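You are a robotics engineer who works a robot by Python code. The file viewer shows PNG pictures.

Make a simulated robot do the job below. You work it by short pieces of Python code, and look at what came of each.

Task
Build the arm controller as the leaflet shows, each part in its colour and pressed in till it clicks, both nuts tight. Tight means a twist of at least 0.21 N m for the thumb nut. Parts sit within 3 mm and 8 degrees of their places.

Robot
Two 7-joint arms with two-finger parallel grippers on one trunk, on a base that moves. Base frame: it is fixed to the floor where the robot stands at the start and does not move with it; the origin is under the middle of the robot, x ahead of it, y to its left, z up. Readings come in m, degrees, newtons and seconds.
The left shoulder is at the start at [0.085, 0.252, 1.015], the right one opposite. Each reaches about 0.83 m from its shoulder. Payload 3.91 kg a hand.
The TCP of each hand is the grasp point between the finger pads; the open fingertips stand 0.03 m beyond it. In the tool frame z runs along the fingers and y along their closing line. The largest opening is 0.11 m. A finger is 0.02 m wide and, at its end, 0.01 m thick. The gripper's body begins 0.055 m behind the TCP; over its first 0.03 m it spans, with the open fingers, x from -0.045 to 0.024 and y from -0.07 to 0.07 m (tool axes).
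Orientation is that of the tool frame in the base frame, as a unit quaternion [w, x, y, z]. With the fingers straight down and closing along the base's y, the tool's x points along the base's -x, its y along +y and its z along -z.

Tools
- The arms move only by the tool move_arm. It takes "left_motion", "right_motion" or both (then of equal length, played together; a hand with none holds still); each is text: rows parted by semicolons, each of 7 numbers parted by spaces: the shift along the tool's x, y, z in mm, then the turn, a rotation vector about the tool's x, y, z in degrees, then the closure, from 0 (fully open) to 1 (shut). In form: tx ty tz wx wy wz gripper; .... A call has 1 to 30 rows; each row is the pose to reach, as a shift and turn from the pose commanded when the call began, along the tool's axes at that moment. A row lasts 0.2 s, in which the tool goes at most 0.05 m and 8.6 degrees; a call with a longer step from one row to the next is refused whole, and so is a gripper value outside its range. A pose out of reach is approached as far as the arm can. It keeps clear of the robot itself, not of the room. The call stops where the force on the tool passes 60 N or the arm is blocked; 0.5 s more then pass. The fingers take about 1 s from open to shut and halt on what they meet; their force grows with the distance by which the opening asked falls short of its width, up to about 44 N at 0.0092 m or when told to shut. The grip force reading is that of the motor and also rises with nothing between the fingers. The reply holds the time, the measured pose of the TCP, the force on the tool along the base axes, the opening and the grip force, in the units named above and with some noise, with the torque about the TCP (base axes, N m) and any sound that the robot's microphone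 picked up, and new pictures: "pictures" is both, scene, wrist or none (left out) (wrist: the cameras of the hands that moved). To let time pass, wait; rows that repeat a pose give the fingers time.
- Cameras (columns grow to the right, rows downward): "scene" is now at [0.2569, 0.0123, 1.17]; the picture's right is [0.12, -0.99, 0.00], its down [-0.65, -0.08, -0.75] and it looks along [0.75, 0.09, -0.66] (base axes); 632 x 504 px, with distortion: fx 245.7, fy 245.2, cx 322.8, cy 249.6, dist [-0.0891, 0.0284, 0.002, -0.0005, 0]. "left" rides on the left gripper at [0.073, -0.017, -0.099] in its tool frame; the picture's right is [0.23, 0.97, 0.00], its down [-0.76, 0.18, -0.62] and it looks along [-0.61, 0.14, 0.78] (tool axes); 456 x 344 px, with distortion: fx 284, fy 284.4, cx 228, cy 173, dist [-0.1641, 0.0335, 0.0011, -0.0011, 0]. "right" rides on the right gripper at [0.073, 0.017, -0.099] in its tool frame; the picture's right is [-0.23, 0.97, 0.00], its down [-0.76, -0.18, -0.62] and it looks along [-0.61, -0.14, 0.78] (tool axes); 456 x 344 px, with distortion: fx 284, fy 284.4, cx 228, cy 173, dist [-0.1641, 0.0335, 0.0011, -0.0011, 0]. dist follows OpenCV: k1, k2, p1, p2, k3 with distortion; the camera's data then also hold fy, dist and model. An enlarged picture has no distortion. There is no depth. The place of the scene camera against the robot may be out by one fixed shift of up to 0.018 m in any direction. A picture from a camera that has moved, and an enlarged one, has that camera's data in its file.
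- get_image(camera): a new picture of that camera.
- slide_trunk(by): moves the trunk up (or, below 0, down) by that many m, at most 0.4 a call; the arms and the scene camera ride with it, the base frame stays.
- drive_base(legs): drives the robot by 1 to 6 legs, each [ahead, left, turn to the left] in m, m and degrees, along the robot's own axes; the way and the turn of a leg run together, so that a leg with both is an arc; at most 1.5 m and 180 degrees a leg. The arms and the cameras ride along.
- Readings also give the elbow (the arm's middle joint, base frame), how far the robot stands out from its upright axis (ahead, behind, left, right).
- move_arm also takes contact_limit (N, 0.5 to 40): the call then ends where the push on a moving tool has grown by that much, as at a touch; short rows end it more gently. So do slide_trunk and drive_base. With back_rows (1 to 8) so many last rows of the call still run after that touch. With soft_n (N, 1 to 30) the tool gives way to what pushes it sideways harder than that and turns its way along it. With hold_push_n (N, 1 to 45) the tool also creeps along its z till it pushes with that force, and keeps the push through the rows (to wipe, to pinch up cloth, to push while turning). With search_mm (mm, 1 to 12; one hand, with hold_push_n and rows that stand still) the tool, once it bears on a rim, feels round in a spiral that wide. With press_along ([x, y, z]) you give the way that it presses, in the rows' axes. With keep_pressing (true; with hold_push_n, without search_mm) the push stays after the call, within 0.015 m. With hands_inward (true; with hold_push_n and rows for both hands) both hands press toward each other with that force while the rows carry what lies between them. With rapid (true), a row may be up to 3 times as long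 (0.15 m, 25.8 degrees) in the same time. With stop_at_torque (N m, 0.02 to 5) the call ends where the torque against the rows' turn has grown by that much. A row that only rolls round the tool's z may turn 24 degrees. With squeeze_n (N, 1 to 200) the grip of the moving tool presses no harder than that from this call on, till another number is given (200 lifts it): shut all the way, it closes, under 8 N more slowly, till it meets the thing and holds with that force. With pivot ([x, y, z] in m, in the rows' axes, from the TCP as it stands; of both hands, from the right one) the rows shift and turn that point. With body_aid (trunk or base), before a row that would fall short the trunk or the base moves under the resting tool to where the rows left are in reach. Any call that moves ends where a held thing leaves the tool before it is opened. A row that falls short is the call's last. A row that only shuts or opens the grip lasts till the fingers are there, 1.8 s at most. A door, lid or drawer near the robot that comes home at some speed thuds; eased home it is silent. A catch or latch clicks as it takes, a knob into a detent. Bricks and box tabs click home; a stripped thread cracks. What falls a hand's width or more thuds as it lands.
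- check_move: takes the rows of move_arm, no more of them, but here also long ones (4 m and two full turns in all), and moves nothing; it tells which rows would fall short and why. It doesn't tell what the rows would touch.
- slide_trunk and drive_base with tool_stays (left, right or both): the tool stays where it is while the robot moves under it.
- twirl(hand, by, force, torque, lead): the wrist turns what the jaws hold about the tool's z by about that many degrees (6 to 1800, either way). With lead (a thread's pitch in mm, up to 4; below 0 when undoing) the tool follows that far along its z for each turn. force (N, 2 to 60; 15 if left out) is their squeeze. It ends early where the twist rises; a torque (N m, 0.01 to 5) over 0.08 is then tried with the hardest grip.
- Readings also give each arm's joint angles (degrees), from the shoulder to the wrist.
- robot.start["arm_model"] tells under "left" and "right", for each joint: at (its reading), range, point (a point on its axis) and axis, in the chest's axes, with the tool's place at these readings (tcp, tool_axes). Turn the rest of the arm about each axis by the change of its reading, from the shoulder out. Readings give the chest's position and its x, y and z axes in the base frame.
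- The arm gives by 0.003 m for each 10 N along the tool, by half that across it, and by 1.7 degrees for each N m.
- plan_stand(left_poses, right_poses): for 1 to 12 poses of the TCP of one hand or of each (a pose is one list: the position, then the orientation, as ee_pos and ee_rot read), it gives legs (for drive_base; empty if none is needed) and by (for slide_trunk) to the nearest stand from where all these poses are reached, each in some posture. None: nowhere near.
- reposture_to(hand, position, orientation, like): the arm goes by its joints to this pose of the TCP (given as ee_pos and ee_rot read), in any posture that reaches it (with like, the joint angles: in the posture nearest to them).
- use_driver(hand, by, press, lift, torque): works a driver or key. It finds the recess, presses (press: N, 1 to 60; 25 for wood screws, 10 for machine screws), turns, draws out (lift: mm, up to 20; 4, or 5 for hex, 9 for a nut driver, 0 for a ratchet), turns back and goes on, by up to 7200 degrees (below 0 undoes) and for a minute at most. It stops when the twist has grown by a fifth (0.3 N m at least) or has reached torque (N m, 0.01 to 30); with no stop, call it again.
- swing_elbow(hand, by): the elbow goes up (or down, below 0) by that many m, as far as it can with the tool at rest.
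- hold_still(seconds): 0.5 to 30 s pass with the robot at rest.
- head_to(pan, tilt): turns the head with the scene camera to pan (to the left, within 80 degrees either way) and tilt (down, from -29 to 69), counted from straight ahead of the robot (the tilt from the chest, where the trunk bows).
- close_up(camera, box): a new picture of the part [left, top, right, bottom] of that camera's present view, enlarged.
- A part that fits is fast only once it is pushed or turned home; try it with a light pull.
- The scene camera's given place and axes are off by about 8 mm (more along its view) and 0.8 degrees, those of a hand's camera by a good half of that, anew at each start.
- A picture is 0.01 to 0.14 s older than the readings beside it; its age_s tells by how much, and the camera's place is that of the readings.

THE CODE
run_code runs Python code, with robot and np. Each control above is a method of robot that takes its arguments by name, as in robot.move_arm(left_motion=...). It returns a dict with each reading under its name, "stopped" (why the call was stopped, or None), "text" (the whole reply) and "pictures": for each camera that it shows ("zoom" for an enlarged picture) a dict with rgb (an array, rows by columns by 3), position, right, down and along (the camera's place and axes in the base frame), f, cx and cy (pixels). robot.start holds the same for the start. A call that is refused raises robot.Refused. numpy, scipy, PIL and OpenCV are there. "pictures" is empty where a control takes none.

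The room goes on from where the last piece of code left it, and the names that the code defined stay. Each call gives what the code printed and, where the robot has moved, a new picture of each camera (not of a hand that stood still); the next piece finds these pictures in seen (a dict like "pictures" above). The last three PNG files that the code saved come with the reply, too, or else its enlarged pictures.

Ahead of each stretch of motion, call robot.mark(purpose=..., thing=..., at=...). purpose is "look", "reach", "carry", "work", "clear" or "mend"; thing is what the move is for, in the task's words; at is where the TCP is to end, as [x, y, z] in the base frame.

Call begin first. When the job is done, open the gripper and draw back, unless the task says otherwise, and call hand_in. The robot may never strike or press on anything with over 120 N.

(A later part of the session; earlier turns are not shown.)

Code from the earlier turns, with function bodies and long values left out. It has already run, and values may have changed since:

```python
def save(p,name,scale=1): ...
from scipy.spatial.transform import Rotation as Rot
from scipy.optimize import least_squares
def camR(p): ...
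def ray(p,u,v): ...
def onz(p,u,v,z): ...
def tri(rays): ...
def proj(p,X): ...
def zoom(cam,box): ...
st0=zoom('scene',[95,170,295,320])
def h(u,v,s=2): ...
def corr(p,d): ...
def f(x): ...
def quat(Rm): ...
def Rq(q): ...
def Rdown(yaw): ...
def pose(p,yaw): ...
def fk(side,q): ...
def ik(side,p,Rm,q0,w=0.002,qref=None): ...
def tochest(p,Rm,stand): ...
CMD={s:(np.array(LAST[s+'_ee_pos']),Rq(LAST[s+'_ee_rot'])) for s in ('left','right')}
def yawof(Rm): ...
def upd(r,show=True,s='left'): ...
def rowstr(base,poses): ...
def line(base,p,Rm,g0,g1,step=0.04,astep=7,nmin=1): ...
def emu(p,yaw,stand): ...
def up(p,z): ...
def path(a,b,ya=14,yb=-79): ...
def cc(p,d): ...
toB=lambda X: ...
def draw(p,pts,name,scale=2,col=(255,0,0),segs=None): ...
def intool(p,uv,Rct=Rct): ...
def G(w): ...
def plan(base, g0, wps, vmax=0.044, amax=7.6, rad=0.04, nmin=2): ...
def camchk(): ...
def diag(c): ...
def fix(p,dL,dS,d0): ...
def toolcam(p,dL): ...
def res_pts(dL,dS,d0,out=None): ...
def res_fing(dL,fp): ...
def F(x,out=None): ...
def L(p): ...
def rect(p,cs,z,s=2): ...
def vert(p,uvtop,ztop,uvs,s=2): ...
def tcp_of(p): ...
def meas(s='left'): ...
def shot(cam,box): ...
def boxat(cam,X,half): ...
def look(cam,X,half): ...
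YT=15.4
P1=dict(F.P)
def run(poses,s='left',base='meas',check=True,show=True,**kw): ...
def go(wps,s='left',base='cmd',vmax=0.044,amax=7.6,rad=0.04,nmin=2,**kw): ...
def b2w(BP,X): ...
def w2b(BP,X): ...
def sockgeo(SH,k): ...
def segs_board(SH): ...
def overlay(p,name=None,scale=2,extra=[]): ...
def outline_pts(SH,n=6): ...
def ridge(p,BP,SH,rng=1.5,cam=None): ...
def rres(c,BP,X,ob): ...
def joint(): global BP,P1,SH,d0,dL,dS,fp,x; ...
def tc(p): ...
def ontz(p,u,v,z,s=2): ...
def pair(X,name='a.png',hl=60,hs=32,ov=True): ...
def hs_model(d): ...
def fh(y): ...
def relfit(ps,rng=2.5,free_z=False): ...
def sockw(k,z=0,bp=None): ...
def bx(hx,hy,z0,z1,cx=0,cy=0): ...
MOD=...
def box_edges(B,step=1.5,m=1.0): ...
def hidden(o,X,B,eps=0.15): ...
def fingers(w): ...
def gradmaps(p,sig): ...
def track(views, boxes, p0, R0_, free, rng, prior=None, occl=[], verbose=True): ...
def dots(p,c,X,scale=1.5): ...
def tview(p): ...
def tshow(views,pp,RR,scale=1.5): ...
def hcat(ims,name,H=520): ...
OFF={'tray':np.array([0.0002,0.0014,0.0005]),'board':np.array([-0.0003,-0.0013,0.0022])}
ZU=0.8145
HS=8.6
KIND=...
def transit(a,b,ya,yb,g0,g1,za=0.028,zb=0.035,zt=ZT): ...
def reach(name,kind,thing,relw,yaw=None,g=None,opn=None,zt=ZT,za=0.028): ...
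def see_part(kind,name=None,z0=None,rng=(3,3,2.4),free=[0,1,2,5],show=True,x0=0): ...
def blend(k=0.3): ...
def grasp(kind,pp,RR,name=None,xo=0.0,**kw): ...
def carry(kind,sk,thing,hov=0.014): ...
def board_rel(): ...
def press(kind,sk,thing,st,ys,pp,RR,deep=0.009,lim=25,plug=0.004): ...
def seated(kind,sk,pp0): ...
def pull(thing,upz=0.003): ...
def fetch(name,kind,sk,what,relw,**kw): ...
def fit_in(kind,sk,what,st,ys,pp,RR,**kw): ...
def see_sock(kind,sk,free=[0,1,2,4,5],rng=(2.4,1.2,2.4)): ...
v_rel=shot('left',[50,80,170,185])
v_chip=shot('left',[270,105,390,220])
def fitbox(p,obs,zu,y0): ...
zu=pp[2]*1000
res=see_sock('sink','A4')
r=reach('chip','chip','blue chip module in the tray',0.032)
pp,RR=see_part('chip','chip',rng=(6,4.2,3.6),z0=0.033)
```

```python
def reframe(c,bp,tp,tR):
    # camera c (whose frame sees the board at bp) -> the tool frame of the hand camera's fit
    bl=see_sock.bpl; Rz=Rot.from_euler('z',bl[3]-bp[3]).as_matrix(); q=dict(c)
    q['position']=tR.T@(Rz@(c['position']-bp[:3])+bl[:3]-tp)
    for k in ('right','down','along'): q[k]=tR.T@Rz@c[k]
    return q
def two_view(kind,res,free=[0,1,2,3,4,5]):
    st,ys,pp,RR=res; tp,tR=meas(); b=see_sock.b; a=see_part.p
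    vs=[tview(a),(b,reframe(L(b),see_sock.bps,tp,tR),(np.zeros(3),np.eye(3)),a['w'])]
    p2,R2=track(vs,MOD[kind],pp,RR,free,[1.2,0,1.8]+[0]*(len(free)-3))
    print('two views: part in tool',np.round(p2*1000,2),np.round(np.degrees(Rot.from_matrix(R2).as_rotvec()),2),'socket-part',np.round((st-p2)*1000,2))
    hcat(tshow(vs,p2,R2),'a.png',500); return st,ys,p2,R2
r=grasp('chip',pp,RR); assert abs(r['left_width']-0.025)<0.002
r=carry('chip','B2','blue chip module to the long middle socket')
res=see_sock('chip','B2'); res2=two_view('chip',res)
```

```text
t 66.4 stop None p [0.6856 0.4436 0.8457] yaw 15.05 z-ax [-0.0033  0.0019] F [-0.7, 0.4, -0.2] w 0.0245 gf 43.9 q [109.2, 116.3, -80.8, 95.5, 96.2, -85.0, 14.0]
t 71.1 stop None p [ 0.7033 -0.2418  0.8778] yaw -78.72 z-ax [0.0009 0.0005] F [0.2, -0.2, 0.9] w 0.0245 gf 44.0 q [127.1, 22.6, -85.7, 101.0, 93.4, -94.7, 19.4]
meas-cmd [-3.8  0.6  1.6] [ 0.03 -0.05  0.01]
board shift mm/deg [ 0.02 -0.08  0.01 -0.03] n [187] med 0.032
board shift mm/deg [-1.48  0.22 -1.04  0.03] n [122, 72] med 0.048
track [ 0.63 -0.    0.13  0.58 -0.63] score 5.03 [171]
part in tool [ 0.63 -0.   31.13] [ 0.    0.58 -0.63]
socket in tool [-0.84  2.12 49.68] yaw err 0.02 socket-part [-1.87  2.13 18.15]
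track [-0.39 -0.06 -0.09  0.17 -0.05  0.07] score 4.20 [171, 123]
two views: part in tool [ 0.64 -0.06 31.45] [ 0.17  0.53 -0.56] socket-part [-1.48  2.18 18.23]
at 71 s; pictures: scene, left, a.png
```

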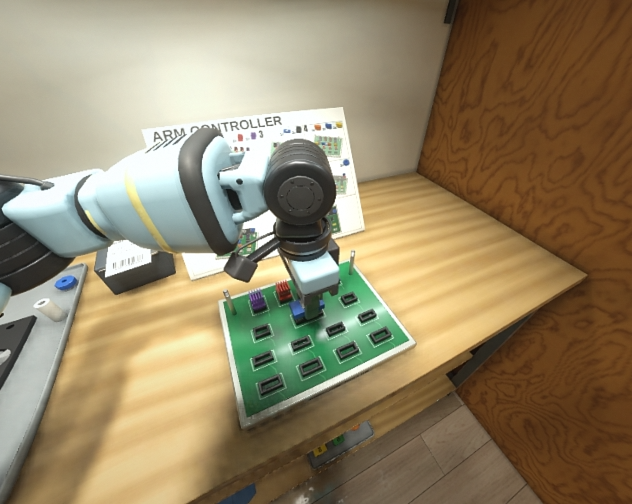

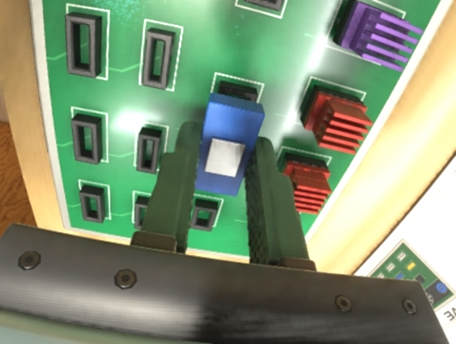

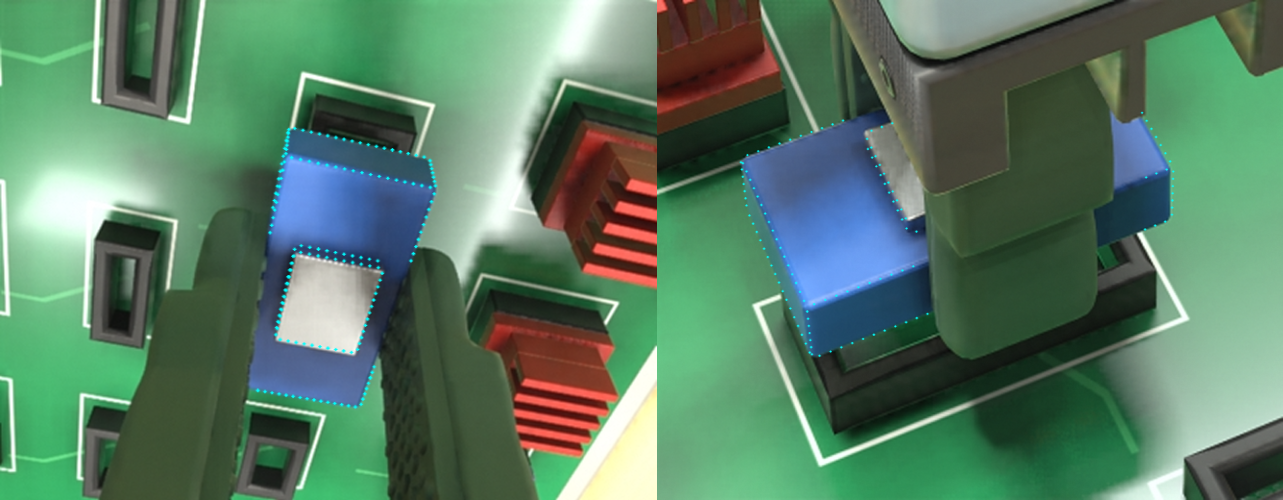

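```python
def fit_in(kind,sk,what,st,ys,pp,RR,**kw):
    assert np.abs((st-pp)[:2]).max()<0.007 and 0.009<(st-pp)[2]<0.023
    r=press(kind,sk,'press the '+what+' into its socket',st,ys,pp,RR,**kw)
    if 'snap' in r['text'] and not r['stopped']: pull('the '+what)
    else: print('NO SNAP OR STOPPED')
    return seated(kind,sk,pp)
_=fit_in('chip','B2','blue chip module',*res2)
```

```text
arrival error [-2.3  0.4  2.7]
t 73.2 stop None p [ 0.7063 -0.2422  0.8614] yaw -79.20 z-ax [0.0016 0.0017] F [-2.3, 2.0, 22.1] w 0.0245 gf 43.6 q [125.1, 22.3, -86.6, 100.2, 91.3, -93.7, 18.3]
    ['heard: snap']
t 74.0 stop None p [ 0.7071 -0.2421  0.8604] yaw -79.17 z-ax [0.0006 0.0015] F [-1.2, -3.4, -3.1] w 0.0245 gf 43.5 q [125.1, 22.5, -86.3, 100.6, 91.4, -93.8, 18.5]
board shift mm/deg [-0.54  1.48 -0.49  0.03] n [113, 63] med 0.048
track [-0.11  0.01 -0.26  0.4  -0.59] score 4.89 [171]
part in tool [ 0.53  0.01 31.19] [ 0.    0.4  -0.59]
SEATED? socket-part [ 0.63 -0.31  0.57]
at 74 s; pictures: scene, left, a.png
```

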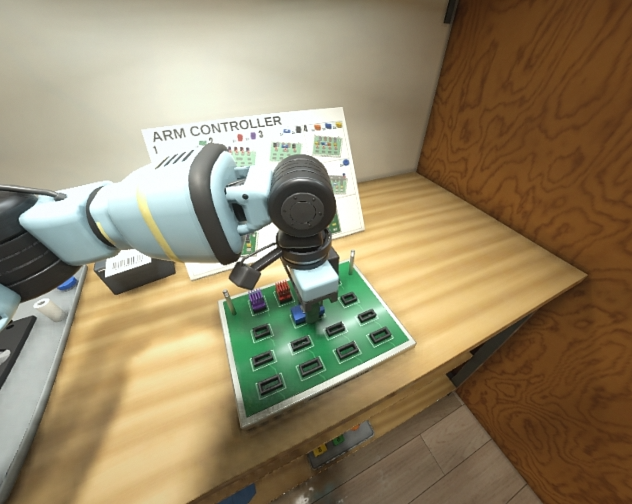

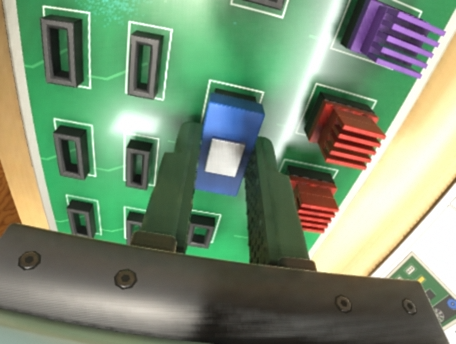

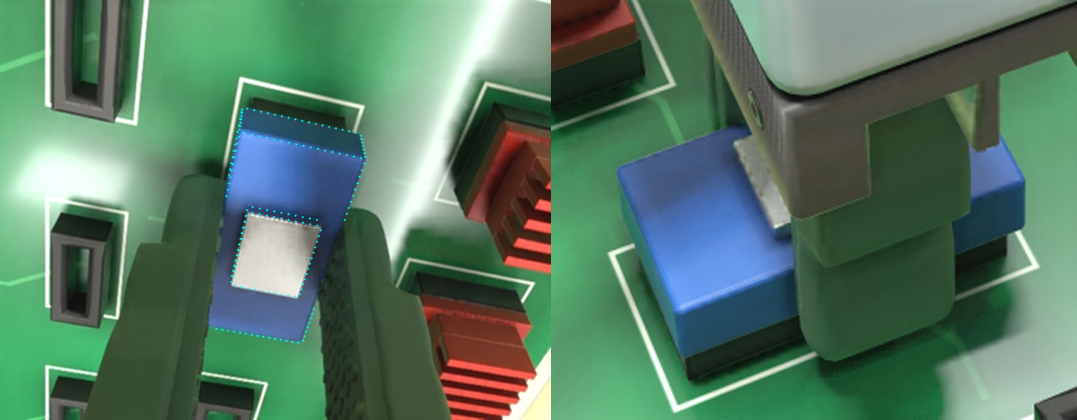

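```python
OFF['tray']=np.array([0.006,0.001,0.002])
r=reach('rel1','relay','first black relay in the tray',0.035); blend()
pp,RR=see_part('relay','rel1',rng=(6,4.2,3.6),z0=0.036)
```

```text
released 0.0348 [0.7, 0.0, 0.3] []
t 78.7 stop None p [0.7178 0.329  0.8468] yaw 15.40 z-ax [-0.0011  0.0033] F [-0.1, 0.1, -0.1] w 0.0395 gf 0.1 q [128.7, 108.4, -91.0, 109.6, 89.7, -93.5, 36.2]
meas-cmd [-1.   0.6 -3.7] [0.19 0.07 0.  ]
track [ 3.68  0.09 -4.56  0.27] score 4.34 [147]
part in tool [ 3.68  0.09 31.44] [0.   0.   0.27]
tray offset seen [2.42 0.13 4.56]
at 79 s; pictures: scene, left, a.png
```

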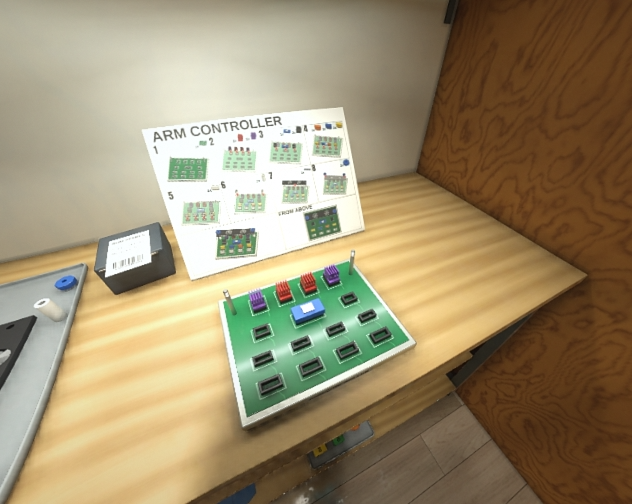

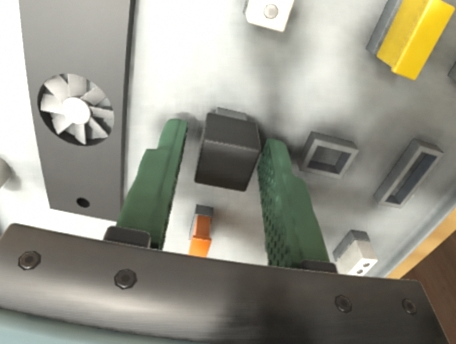

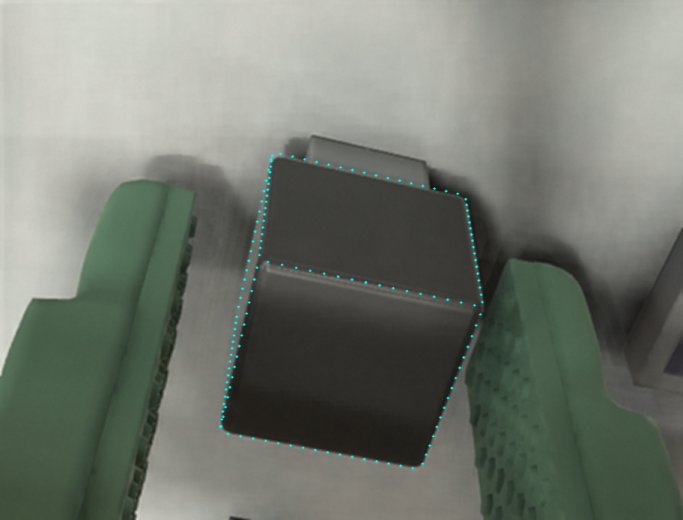

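```python
r=grasp('relay',pp+[-0.0005,0,0.0008],RR); assert abs(r['left_width']-0.025)<0.002
r=carry('relay','B3','black relay to the right socket of the second row')
res=see_sock('relay','B3',rng=(3,1.2,3)); res2=two_view('relay',res)
```

```text
t 79.7 stop None p [0.7153 0.3274 0.8479] yaw 15.41 z-ax [-0.0017  0.0035] F [0.2, 0.5, -0.1] w 0.0245 gf 44.6 q [128.7, 108.7, -90.6, 110.3, 89.8, -93.8, 36.5]
t 84.2 stop None p [ 0.7241 -0.3199  0.8776] yaw -78.45 z-ax [ 0.0005 -0.0055] F [-0.1, -0.2, 0.1] w 0.0245 gf 43.9 q [126.8, 9.2, -86.3, 81.3, 91.8, -94.1, 13.3]
meas-cmd [ 1.3  1.2 -1.6] [-0.32 -0.03  0.27]
board shift mm/deg [ 0.06  0.01  0.01 -0.03] n [211] med 0.037
board shift mm/deg [-2.57  0.12 -0.72  0.05] n [67, 43] med 0.035
track [ 0.83 -0.28  0.26  0.22  0.05] score 4.78 [83]
part in tool [ 0.83 -0.28 34.26] [0.   0.22 0.05]
socket in tool [-0.01 -3.94 49.17] yaw err -0.22 socket-part [-1.25 -3.66 14.51]
track [-0.3   0.11 -0.52 -0.47 -0.04 -0.39] score 3.92 [87, 72]
two views: part in tool [ 0.93 -0.17 34.13] [-0.47  0.18 -0.34] socket-part [-0.94 -3.77 15.04]
at 84 s; pictures: scene, left, a.png
```

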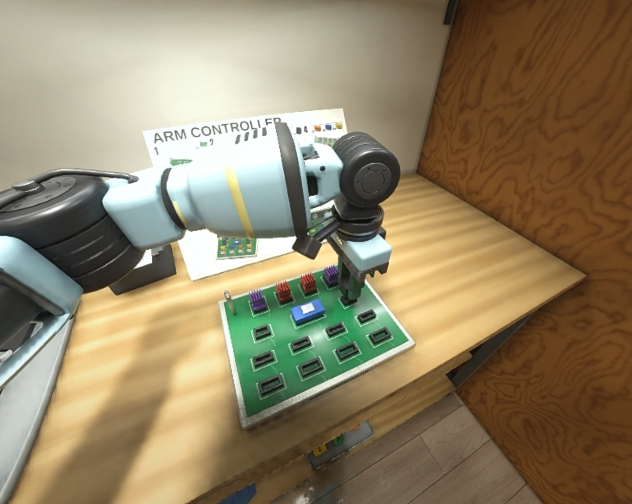

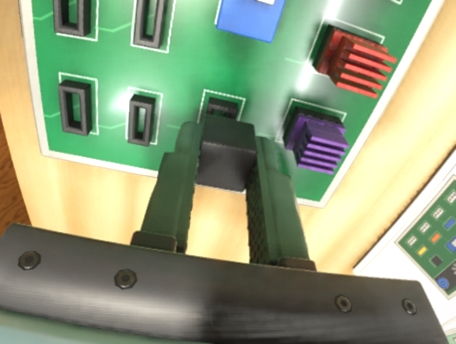

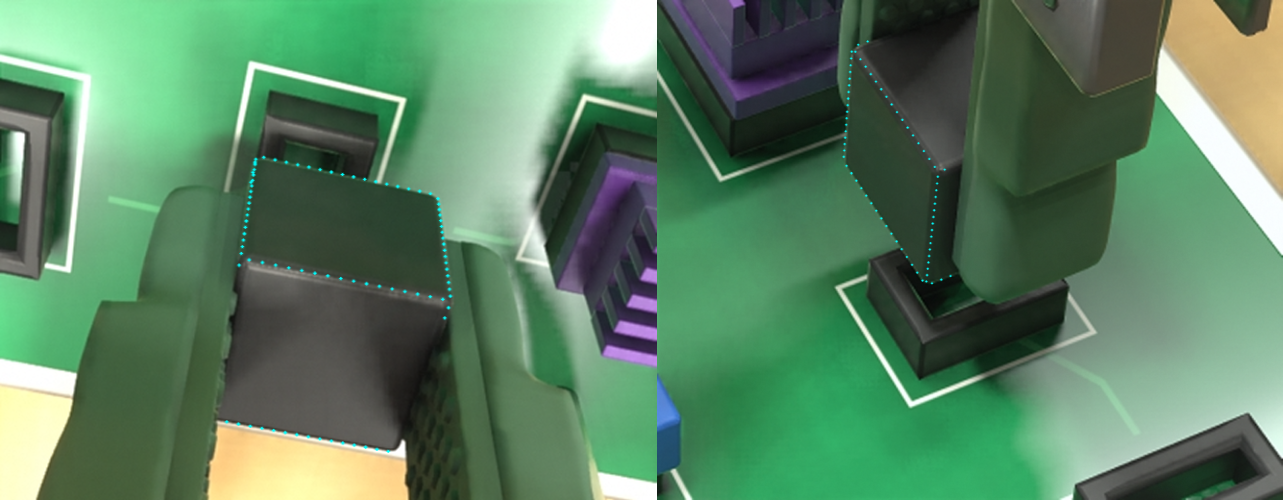

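```python
_=fit_in('relay','B3','black relay',*res)
```

```text
arrival error [ 3.9  0.9 -0.8]
t 86.2 stop None p [ 0.7213 -0.3221  0.8641] yaw -78.67 z-ax [ 0.0083 -0.0055] F [4.0, 2.3, 18.6] w 0.0245 gf 43.6 q [125.3, 8.8, -86.8, 81.9, 90.1, -93.2, 13.8]
    ['heard: snap']
t 87.1 stop None p [ 0.7215 -0.3219  0.8645] yaw -78.79 z-ax [ 0.0051 -0.0015] F [4.6, -1.0, -5.6] w 0.0245 gf 43.8 q [125.3, 8.8, -86.6, 82.0, 90.2, -93.5, 13.9]
board shift mm/deg [-1.53  0.28  0.53 -0.05] n [59, 39] med 0.035
track [-0.   -0.35 -0.91  0.35 -0.15] score 3.96 [86]
part in tool [ 1.23 -0.35 33.74] [ 0.    0.35 -0.15]
SEATED? socket-part [-0.08  0.13  1.04]
at 87 s; pictures: scene, left, a.png
```

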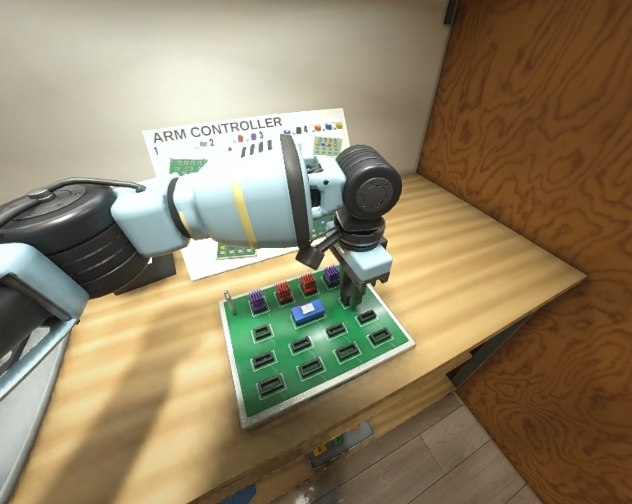

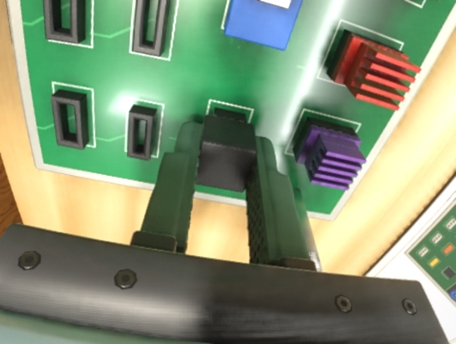

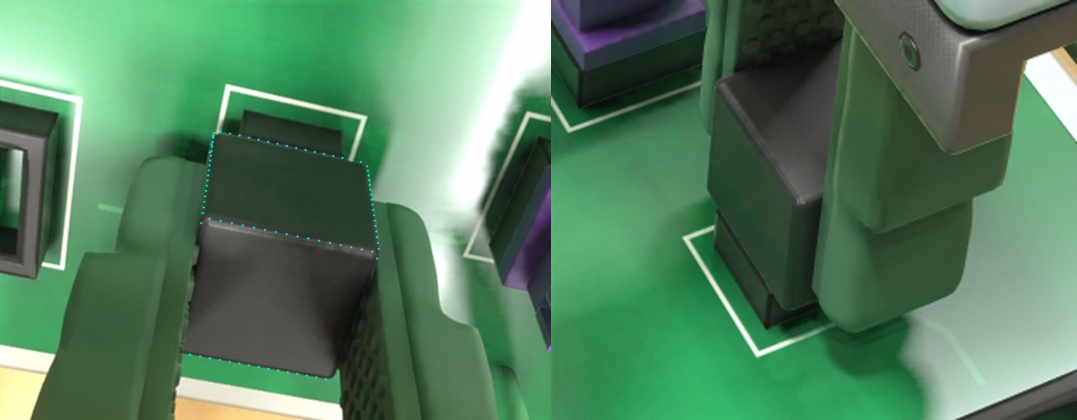

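```python
P1['rel2']=up(P1['yel2']+0.06*np.array([-0.2656,0.964,0]),0.84); print(P1['rel2'],onz(L(st0),*h(556,209),0.84))
OFF['tray']=np.array([0.005,0.001,0.003])
cp,cR=CMD['left']; g=up(P1['rel2'],ZU+.034)+OFF['tray']
c=robot.check_move(left_motion=rowstr(CMD['left'],plan(CMD['left'],.6,transit(cp,g,yawof(cR),YT,.6,.6),rad=.035))); print(c['text'])
assert 'short' not in c['text']
r=reach('rel2','relay','second black relay in the tray',0.035); blend()
pp,RR=see_part('relay','rel2',rng=(6,4.2,4.2),z0=0.035)
```

```text
[0.8281 0.4826 0.84  ] [0.8274 0.4807 0.84  ]
every row is in reach
released 0.0349 [0.9, 0.3, 0.3] []
t 93.8 stop None p [0.8277 0.4828 0.8483] yaw 15.40 z-ax [ 0.0005 -0.0003] F [0.4, 0.6, 0.0] w 0.0404 gf 0.1 q [110.6, 86.7, -72.9, 52.0, 87.2, -92.3, 0.1]
meas-cmd [-5.4 -0.9 -3.2] [-0.02 -0.03  0.  ]
track [-1.46 -0.42 -0.7  -0.27] score 4.23 [147]
part in tool [-1.46 -0.42 34.3 ] [ 0.    0.   -0.27]
tray offset seen [6.52 0.98 2.7 ]
at 94 s; pictures: scene, left, a.png
```

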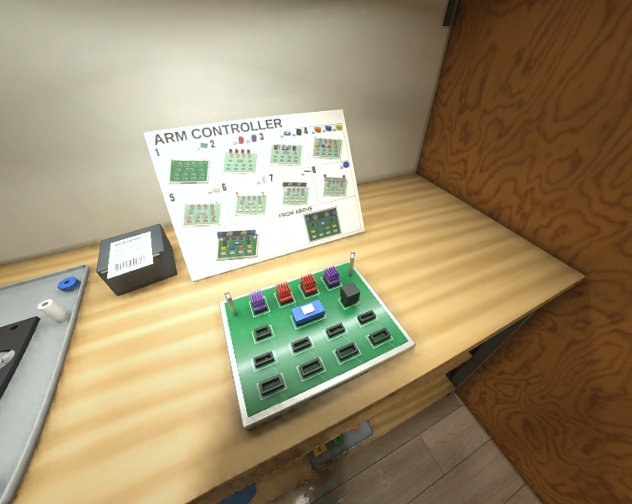

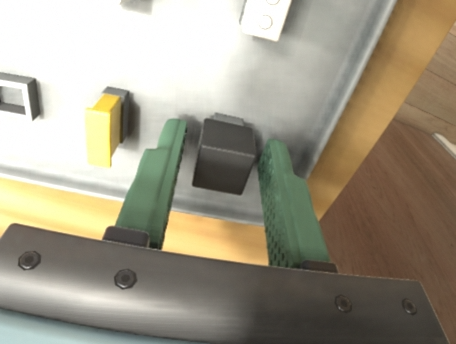

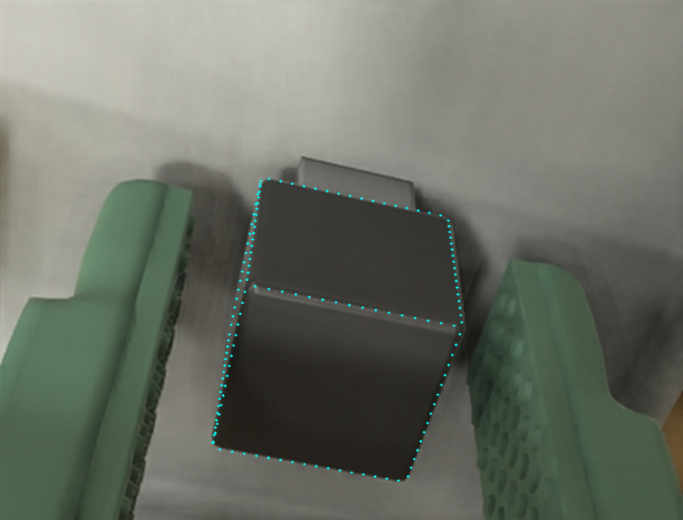

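```python
v_fuse=shot('left',[50,75,170,180]); zu_f=pp[2]*1000; save(v_fuse,'b.png',2)
r=grasp('relay',pp,RR); assert abs(r['left_width']-0.025)<0.002
r=carry('relay','B1','black relay to the left socket of the second row')
res=see_sock('relay','B1',rng=(3,1.2,3)); res2=two_view('relay',res)
```

```text
t 95.0 stop None p [0.8307 0.4832 0.8487] yaw 15.82 z-ax [-0.0009 -0.0001] F [0.4, 0.0, -0.1] w 0.0246 gf 44.6 q [110.7, 86.1, -72.7, 51.0, 86.8, -92.4, 0.0]
t 99.6 stop None p [ 0.685  -0.1635  0.8769] yaw -78.88 z-ax [ 0.0001 -0.0018] F [-0.7, 0.4, -0.6] w 0.0246 gf 44.1 q [124.9, 35.8, -84.0, 116.4, 93.4, -95.3, 21.5]
meas-cmd [-6.5  0.2 -2.2] [-0.1  -0.01 -0.16]
board shift mm/deg [-0.03 -0.04  0.02 -0.06] n [204] med 0.038
board shift mm/deg [-1.47  0.65 -0.8  -0.1 ] n [89, 34] med 0.039
track [ 2.24 -0.52 -0.91 -2.08  0.02] score 4.32 [83]
part in tool [ 2.24 -0.52 33.09] [ 0.   -2.08  0.02]
socket in tool [-0.49  5.12 48.58] yaw err 0.06 socket-part [-3.12  5.65 15.09]
track [-0.71  0.33  0.74  0.29  2.27 -0.17] score 3.78 [104, 39]
two views: part in tool [ 1.9  -0.19 34.2 ] [ 0.29  0.19 -0.14] socket-part [-2.38  5.32 14.38]
at 100 s; pictures: scene, left, b.png, a.png
```

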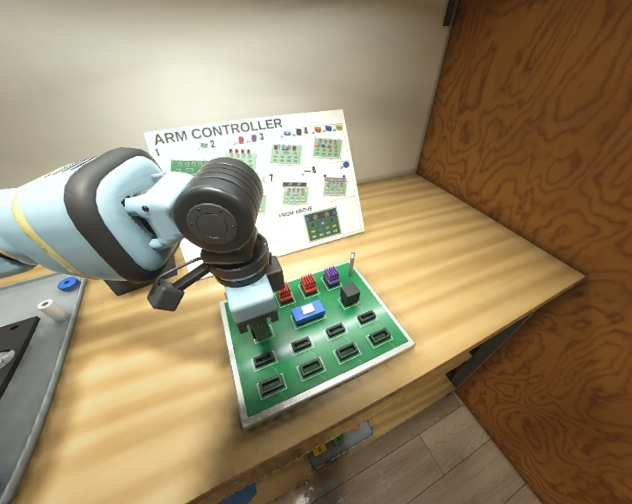

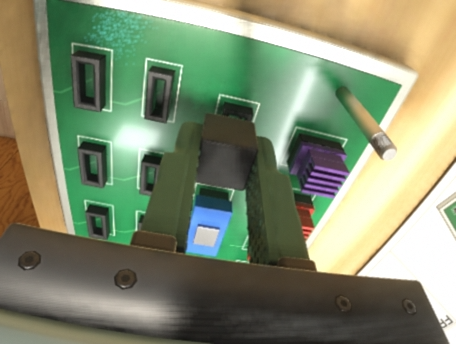

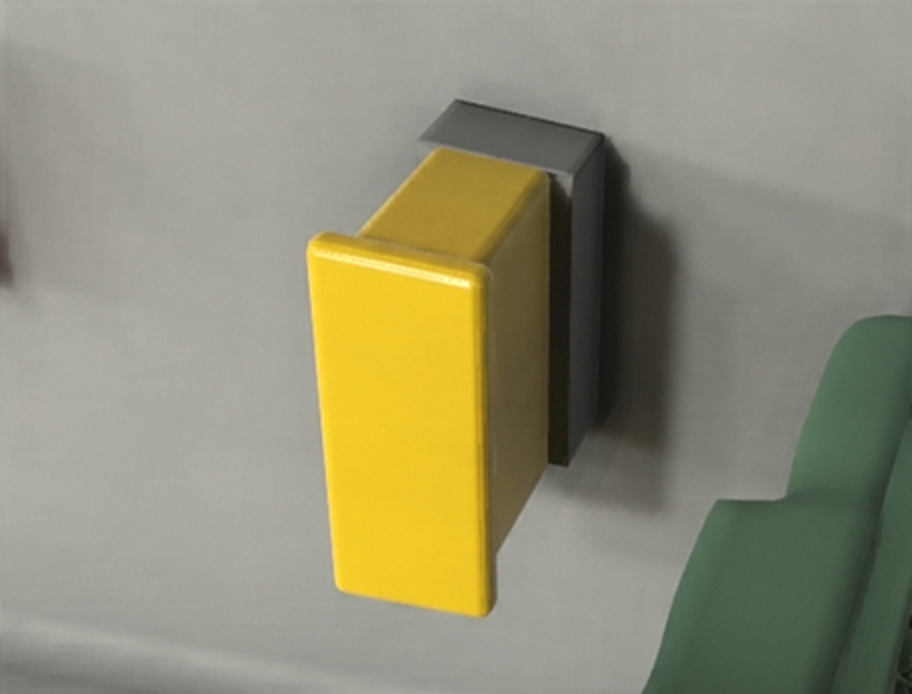

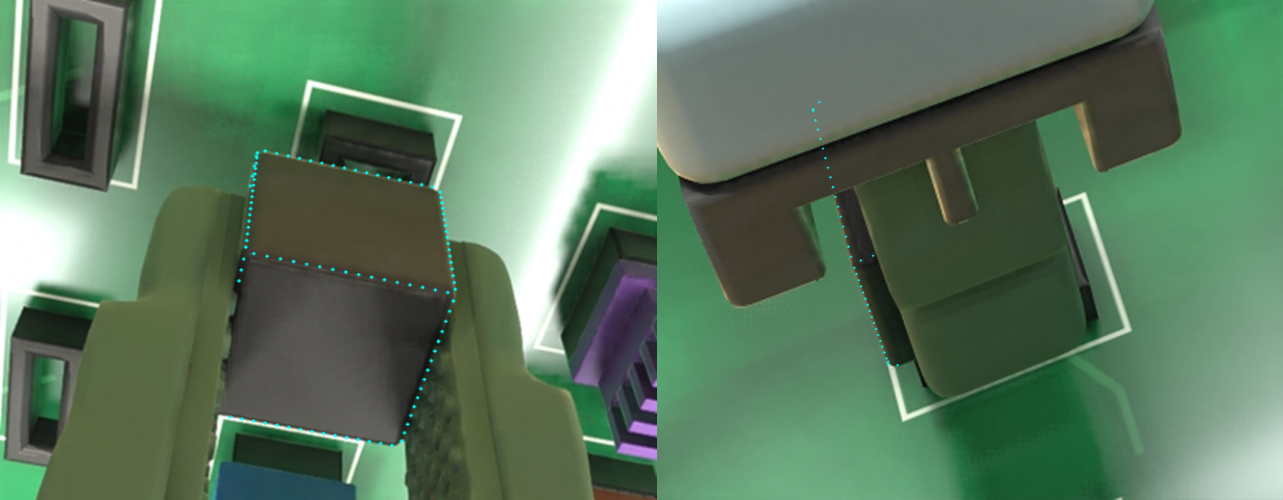

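```python
_=fit_in('relay','B1','black relay',*res2)
def ffz(y):
    res=[]; Rz=Rot.from_euler('z',y[2],degrees=True).as_matrix(); bxh,byh,cxh,cyh,Hh,tc_=y[3:]
    for X,uv in [((bxh,-byh,0),(437,146)),((bxh,byh,0),(551,173)),((-bxh,byh,0),(548,466)),((cxh,-cyh,-Hh),(305,245)),((cxh,cyh,-Hh),(483,284)),((-cxh,-cyh,-Hh),(336,592)),((-cxh,cyh,-Hh),(485,619)),
                 ((cxh,-cyh,-Hh+tc_),(320,230)),((cxh,cyh,-Hh+tc_),(492,266)),((-cxh,cyh,-Hh+tc_),(496,600))]:
        res+=list(proj(tc(v_fuse),(np.array([y[0],y[1],zu_f])+Rz@np.array(X))/1000)[0]-h(*uv))
    return res
s=least_squares(ffz,[0,-60,0,14,5,15,6,20,2]); print(np.round(s.x,2),np.round(s.fun,1))
```

```text
arrival error [-5.1 -0.5 -1.4]
t 101.7 stop None p [ 0.6911 -0.1649  0.865 ] yaw -78.91 z-ax [-0.0005 -0.0037] F [-5.1, 1.0, 17.3] w 0.0246 gf 43.8 q [124.4, 35.8, -85.8, 115.1, 92.1, -93.6, 20.0]
    ['heard: snap']
t 102.6 stop None p [ 0.691  -0.1653  0.8647] yaw -78.88 z-ax [-0.005  -0.0026] F [-2.5, -0.5, -7.5] w 0.0246 gf 43.7 q [124.4, 35.8, -85.7, 115.2, 92.4, -93.8, 20.2]
board shift mm/deg [-1.69  0.51  0.56 -0.2 ] n [97, 35] med 0.031
track [ 0.18 -0.48  0.24  2.29  0.15] score 3.61 [89]
part in tool [ 2.08 -0.48 34.44] [0.   2.29 0.15]
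SEATED? socket-part [0.19 0.14 0.57]
[ -0.91 -60.28   0.65  14.08   4.36  15.2    5.78  20.65   2.49] [-0.5  0.  -0.1 -0.3 -0.3 -0.4  0.5  0.1 -1.  -0.3 -0.5 -0.4  0.6  0.4  0.5 -0.3  0.4  0.6  0.3  0.5]
at 103 s; pictures: scene, left, a.png
```

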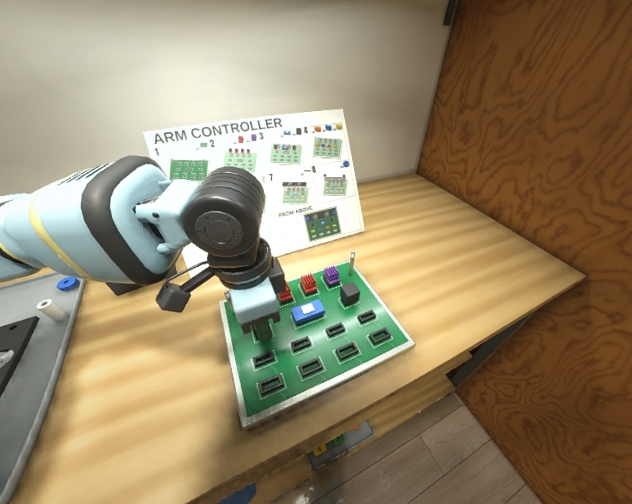

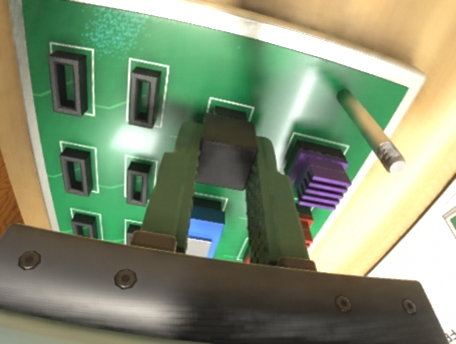

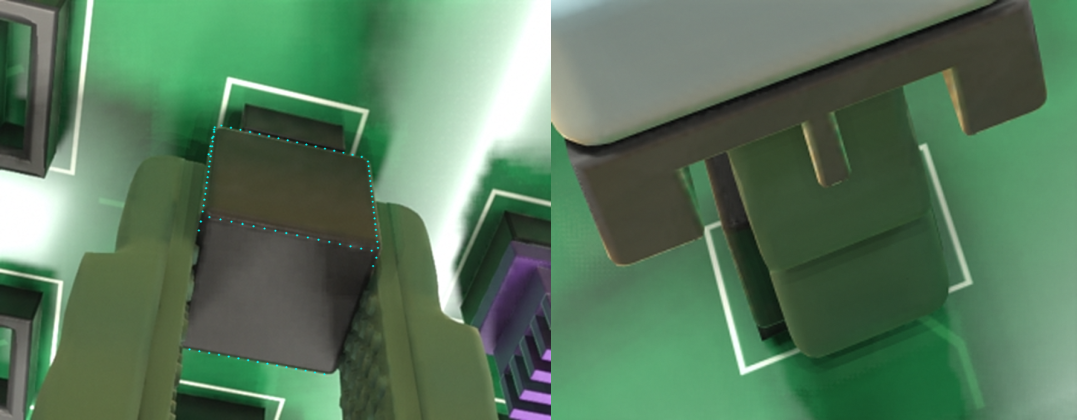

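```python
MOD['fuse']=[bx(14,4.4,-18.1,0),bx(15.2,5.8,-20.6,-18.1)]; KIND['fuse'].update(zg=.034,open=.026,w=.012)
OFF['tray']=np.array([0.003,0.001,0.003])
r=reach('org','fuse','orange fuse in the tray',0.035); blend()
pp,RR=see_part('fuse','org',rng=(6,4.2,4.2),z0=0.035)
```

```text
released 0.0348 [-0.6, -0.8, -0.5] []
t 107.6 stop None p [0.7891 0.3484 0.8506] yaw 15.43 z-ax [ 0.002  -0.0015] F [0.1, 0.5, 0.2] w 0.0265 gf 0.1 q [119.4, 97.1, -83.2, 91.8, 90.8, -91.7, 29.7]
meas-cmd [ 0.3  0.2 -0.9] [-0.09 -0.12  0.04]
track [ 3.31 -0.2   1.97  0.44] score 4.39 [136]
part in tool [ 3.31 -0.2  36.97] [0.   0.   0.44]
tray offset seen [-0.13 -0.16  0.03]
at 108 s; pictures: scene, left, a.png
```

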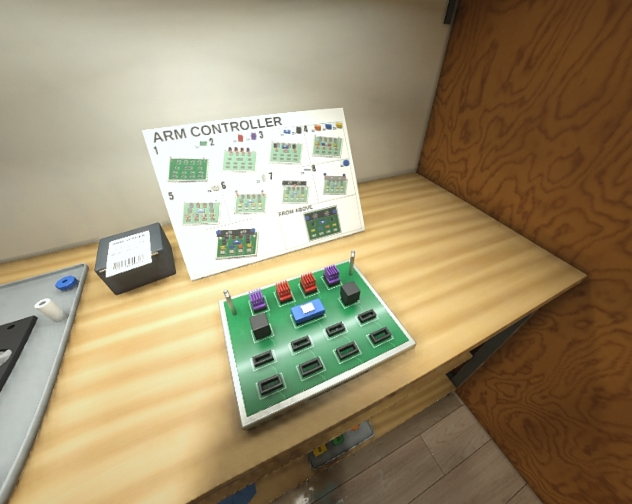

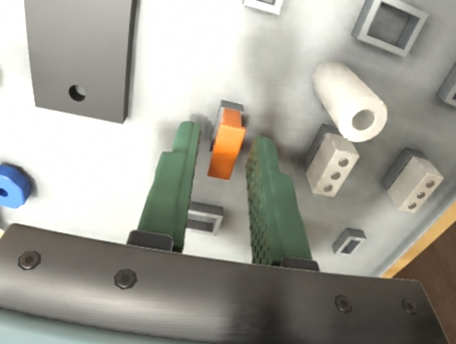

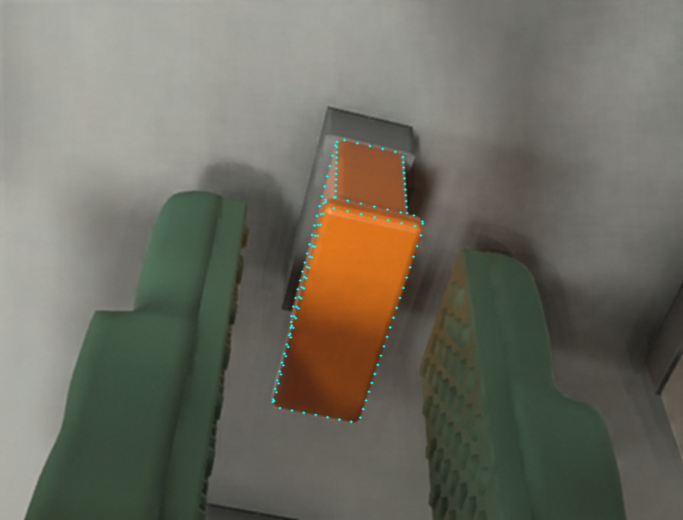

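```python
v_term=shot('left',[285,55,445,215]); zu_t=pp[2]*1000; save(v_term,'b.png',2)
r=grasp('fuse',pp,RR); print(r['left_width']); assert 0.006<r['left_width']<0.0125
v=shot('left',[165,85,285,190]); save(v,'t.png')
r=carry('fuse','C3','orange fuse to the third socket of the third row')
res=see_sock('fuse','C3',rng=(3,1.8,3),free=[0,1,2,3,5]); res2=two_view('fuse',res)
```

```text
t 108.7 stop None p [0.7869 0.3498 0.849 ] yaw 14.90 z-ax [-0.0047  0.0009] F [0.2, -0.9, -0.2] w 0.0108 gf 43.9 q [119.1, 97.4, -83.3, 92.3, 90.9, -91.7, 29.4]
0.0108
t 113.1 stop None p [ 0.6702 -0.2792  0.8806] yaw -78.82 z-ax [-0.0023 -0.0047] F [-0.6, -0.3, -0.1] w 0.0108 gf 43.7 q [125.2, 15.8, -84.2, 99.6, 92.1, -95.6, 24.8]
meas-cmd [1.3 1.2 1.4] [-0.27  0.13 -0.1 ]
board shift mm/deg [ 0.15  0.06 -0.   -0.15] n [166] med 0.036
board shift mm/deg [-1.4  -0.22  1.   -0.17] n [88, 100] med 0.042
track [ 0.83 -0.11 -1.   -0.98 -0.63] score 4.46 [66]
part in tool [ 0.83 -0.11 33.  ] [-0.98  0.   -0.63]
socket in tool [-0.83 -3.   50.41] yaw err -0.08 socket-part [-2.06 -2.88 17.01]
track [-1.23  0.    0.99 -0.2  -0.26  0.87] score 3.80 [77, 60]
two views: part in tool [ 0.   -0.08 34.39] [-1.19 -0.25  0.25] socket-part [-0.83 -2.91 16.02]
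at 113 s; pictures: scene, left, b.png, t.png, a.png
```

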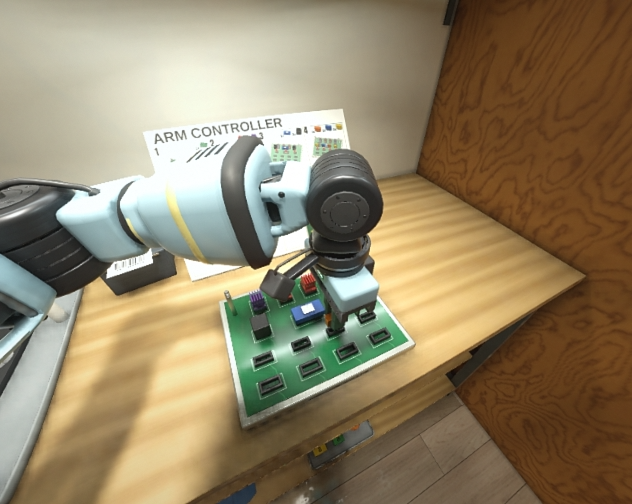

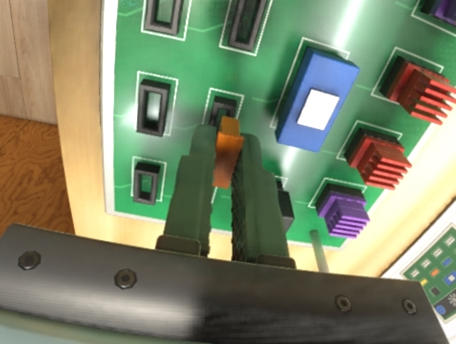

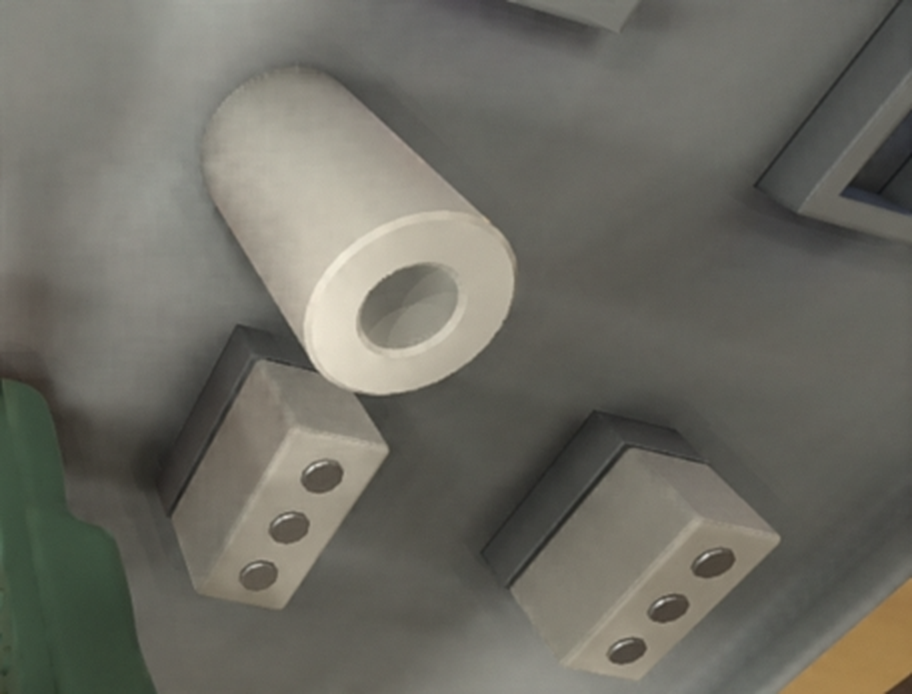

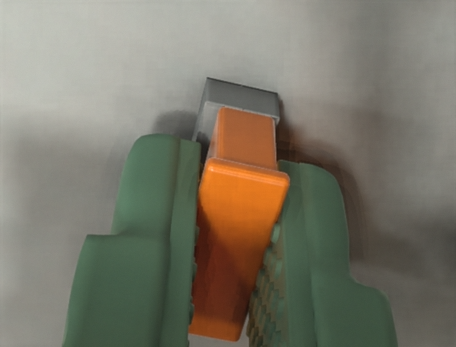

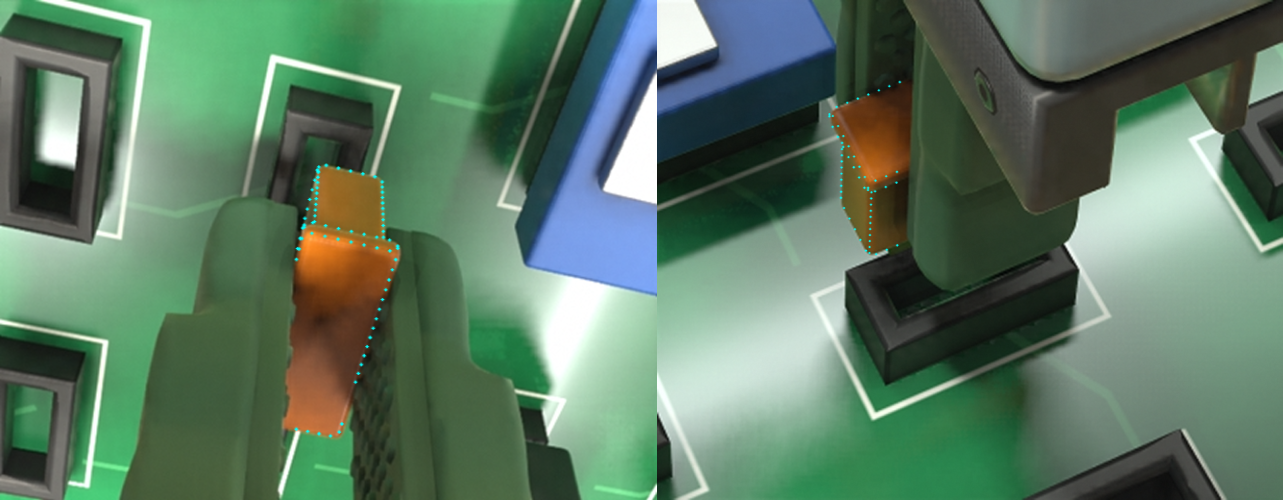

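```python
_=fit_in('fuse','C3','orange fuse',*res2,deep=0.008)
zu_f=zu_t
fitbox(v_term,[((1,-1,0),(260,361)),((-1,-1,0),(171,513)),((1,-1,1),(292,427)),((1,1,1),(390,448)),((-1,1,1),(282,611)),((-1,-1,1),(196,593))],zu_t,[3,60,0,15,7,18])
fitbox(v_term,[((1,-1,0),(629,446)),((1,1,0),(708,465)),((-1,-1,0),(509,588)),((1,-1,1),(698,516)),((1,1,1),(782,537)),((-1,1,1),(638,681)),((-1,-1,1),(562,664))],zu_t,[3,120,0,15,7,18])
```

```text
arrival error [2.7 1.1 0.4]
t 115.2 stop None p [ 0.6672 -0.2804  0.8621] yaw -78.55 z-ax [0.004  0.0042] F [-0.2, 4.6, 18.0] w 0.0108 gf 44.3 q [123.8, 15.0, -85.3, 99.6, 90.3, -95.0, 25.4]
    ['heard: snap']
t 116.1 stop None p [ 0.6678 -0.2794  0.8641] yaw -78.66 z-ax [0.001  0.0078] F [0.9, 3.4, -3.4] w 0.0108 gf 43.9 q [123.8, 15.0, -85.1, 99.6, 90.5, -95.2, 25.4]
board shift mm/deg [-0.63  2.07  0.45 -0.15] n [86, 115] med 0.056
track [ 2.36 -0.77 -3.64  0.61  0.33] score 4.30 [66]
part in tool [ 2.37 -0.77 30.75] [0.   0.61 0.33]
SEATED? socket-part [-1.87  1.12  3.76]
[ 2.41 60.24  0.69 14.68  6.82 17.37] [-1.5 -1.1 -0.3  1.9  1.4  0.4  0.   0.7  0.  -1.2  0.2 -0.7]
[  1.67 121.15   0.54  14.86   6.89  17.17] [ 0.1 -0.  -0.1 -0.3  0.1  0.3  0.1  0.9  0.4 -0.1  0.  -0.9 -0.6  0.1]
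at 116 s; pictures: scene, left, a.png
```

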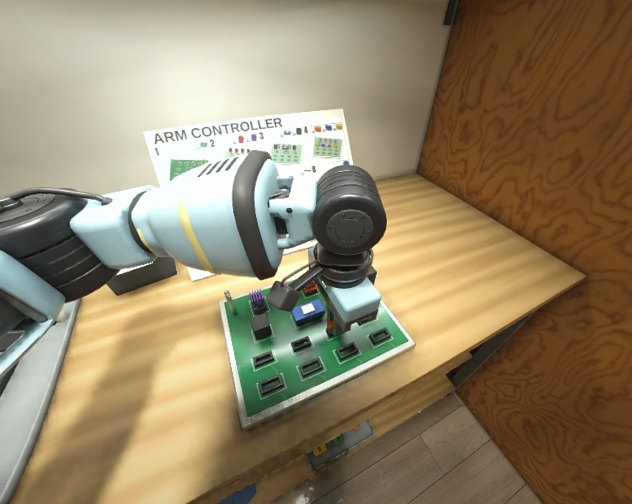

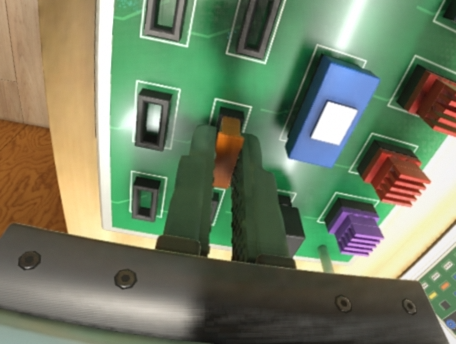

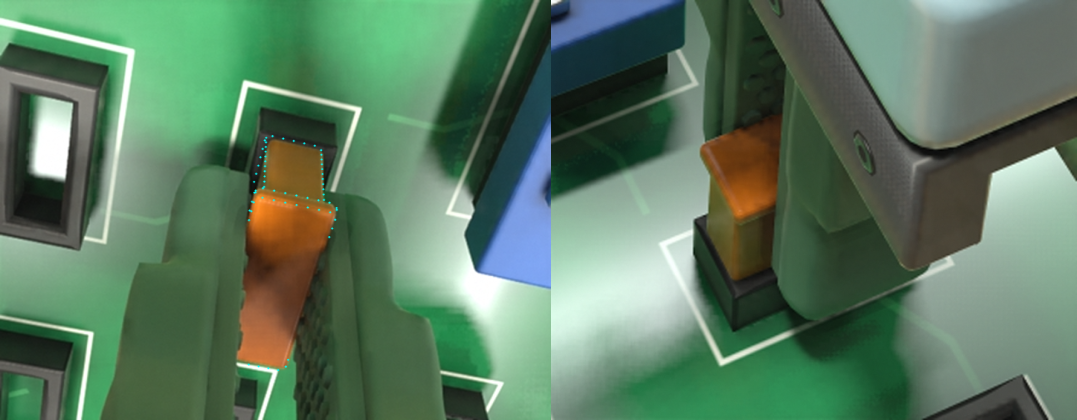

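```python
def seated(kind,sk,pp0):
    see_sock.bps=relfit([shot('scene',[225,250,425,425])]); see_sock.bpl=bpl=board_rel(); tp,tR=meas(); st=tR.T@(sockw(sk,HS,bpl)-tp)
    print('SEATED? socket - part as held before',np.round((st-pp0)*1000,2))
    see_part.p=shot('left',[145,75,305,205]); see_sock.b=look('scene',sockw(sk,15),24)
    return two_view(kind,(st,0,pp0,np.eye(3)))
def can(name,kind,g=None,yaw=None):
    cp,cR=CMD['left']; g=up(P1[name],ZU+KIND[kind]['zg'])+OFF['tray'] if g is None else g
    c=robot.check_move(left_motion=rowstr(CMD['left'],plan(CMD['left'],.6,transit(cp,g,yawof(cR),YT if yaw is None else yaw,.6,.6),rad=.035))); print(c['text'])
    return 'short' not in c['text']
MOD['term']=[bx(14.8,6.85,-17.4,0)]
OFF['tray']=np.array([0.002,0.001,0.003])
assert can('fuseB','fuse')
r=reach('fuseB','fuse','blue fuse in the tray',0.020); blend()
pp,RR=see_part('fuse','fuseB',rng=(6,4.2,4.2),z0=0.036)
```

```text
every row is in reach
released 0.0197 [0.0, -0.5, -0.4] []
t 121.9 stop None p [0.537  0.4    0.8535] yaw 15.22 z-ax [ 0.0023 -0.0025] F [0.7, -0.5, -0.2] w 0.0258 gf 0.0 q [120.4, 142.3, -87.0, 123.3, 92.9, -88.9, 15.8]
meas-cmd [-5.3  2.6  1.8] [-0.14 -0.13 -0.18]
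track [-3.74  5.18  3.6   0.29] score 4.24 [136]
part in tool [-3.74  5.18 39.6 ] [0.   0.   0.29]
tray offset seen [ 6.07 -1.62 -1.87]
at 122 s; pictures: scene, left, a.png
```

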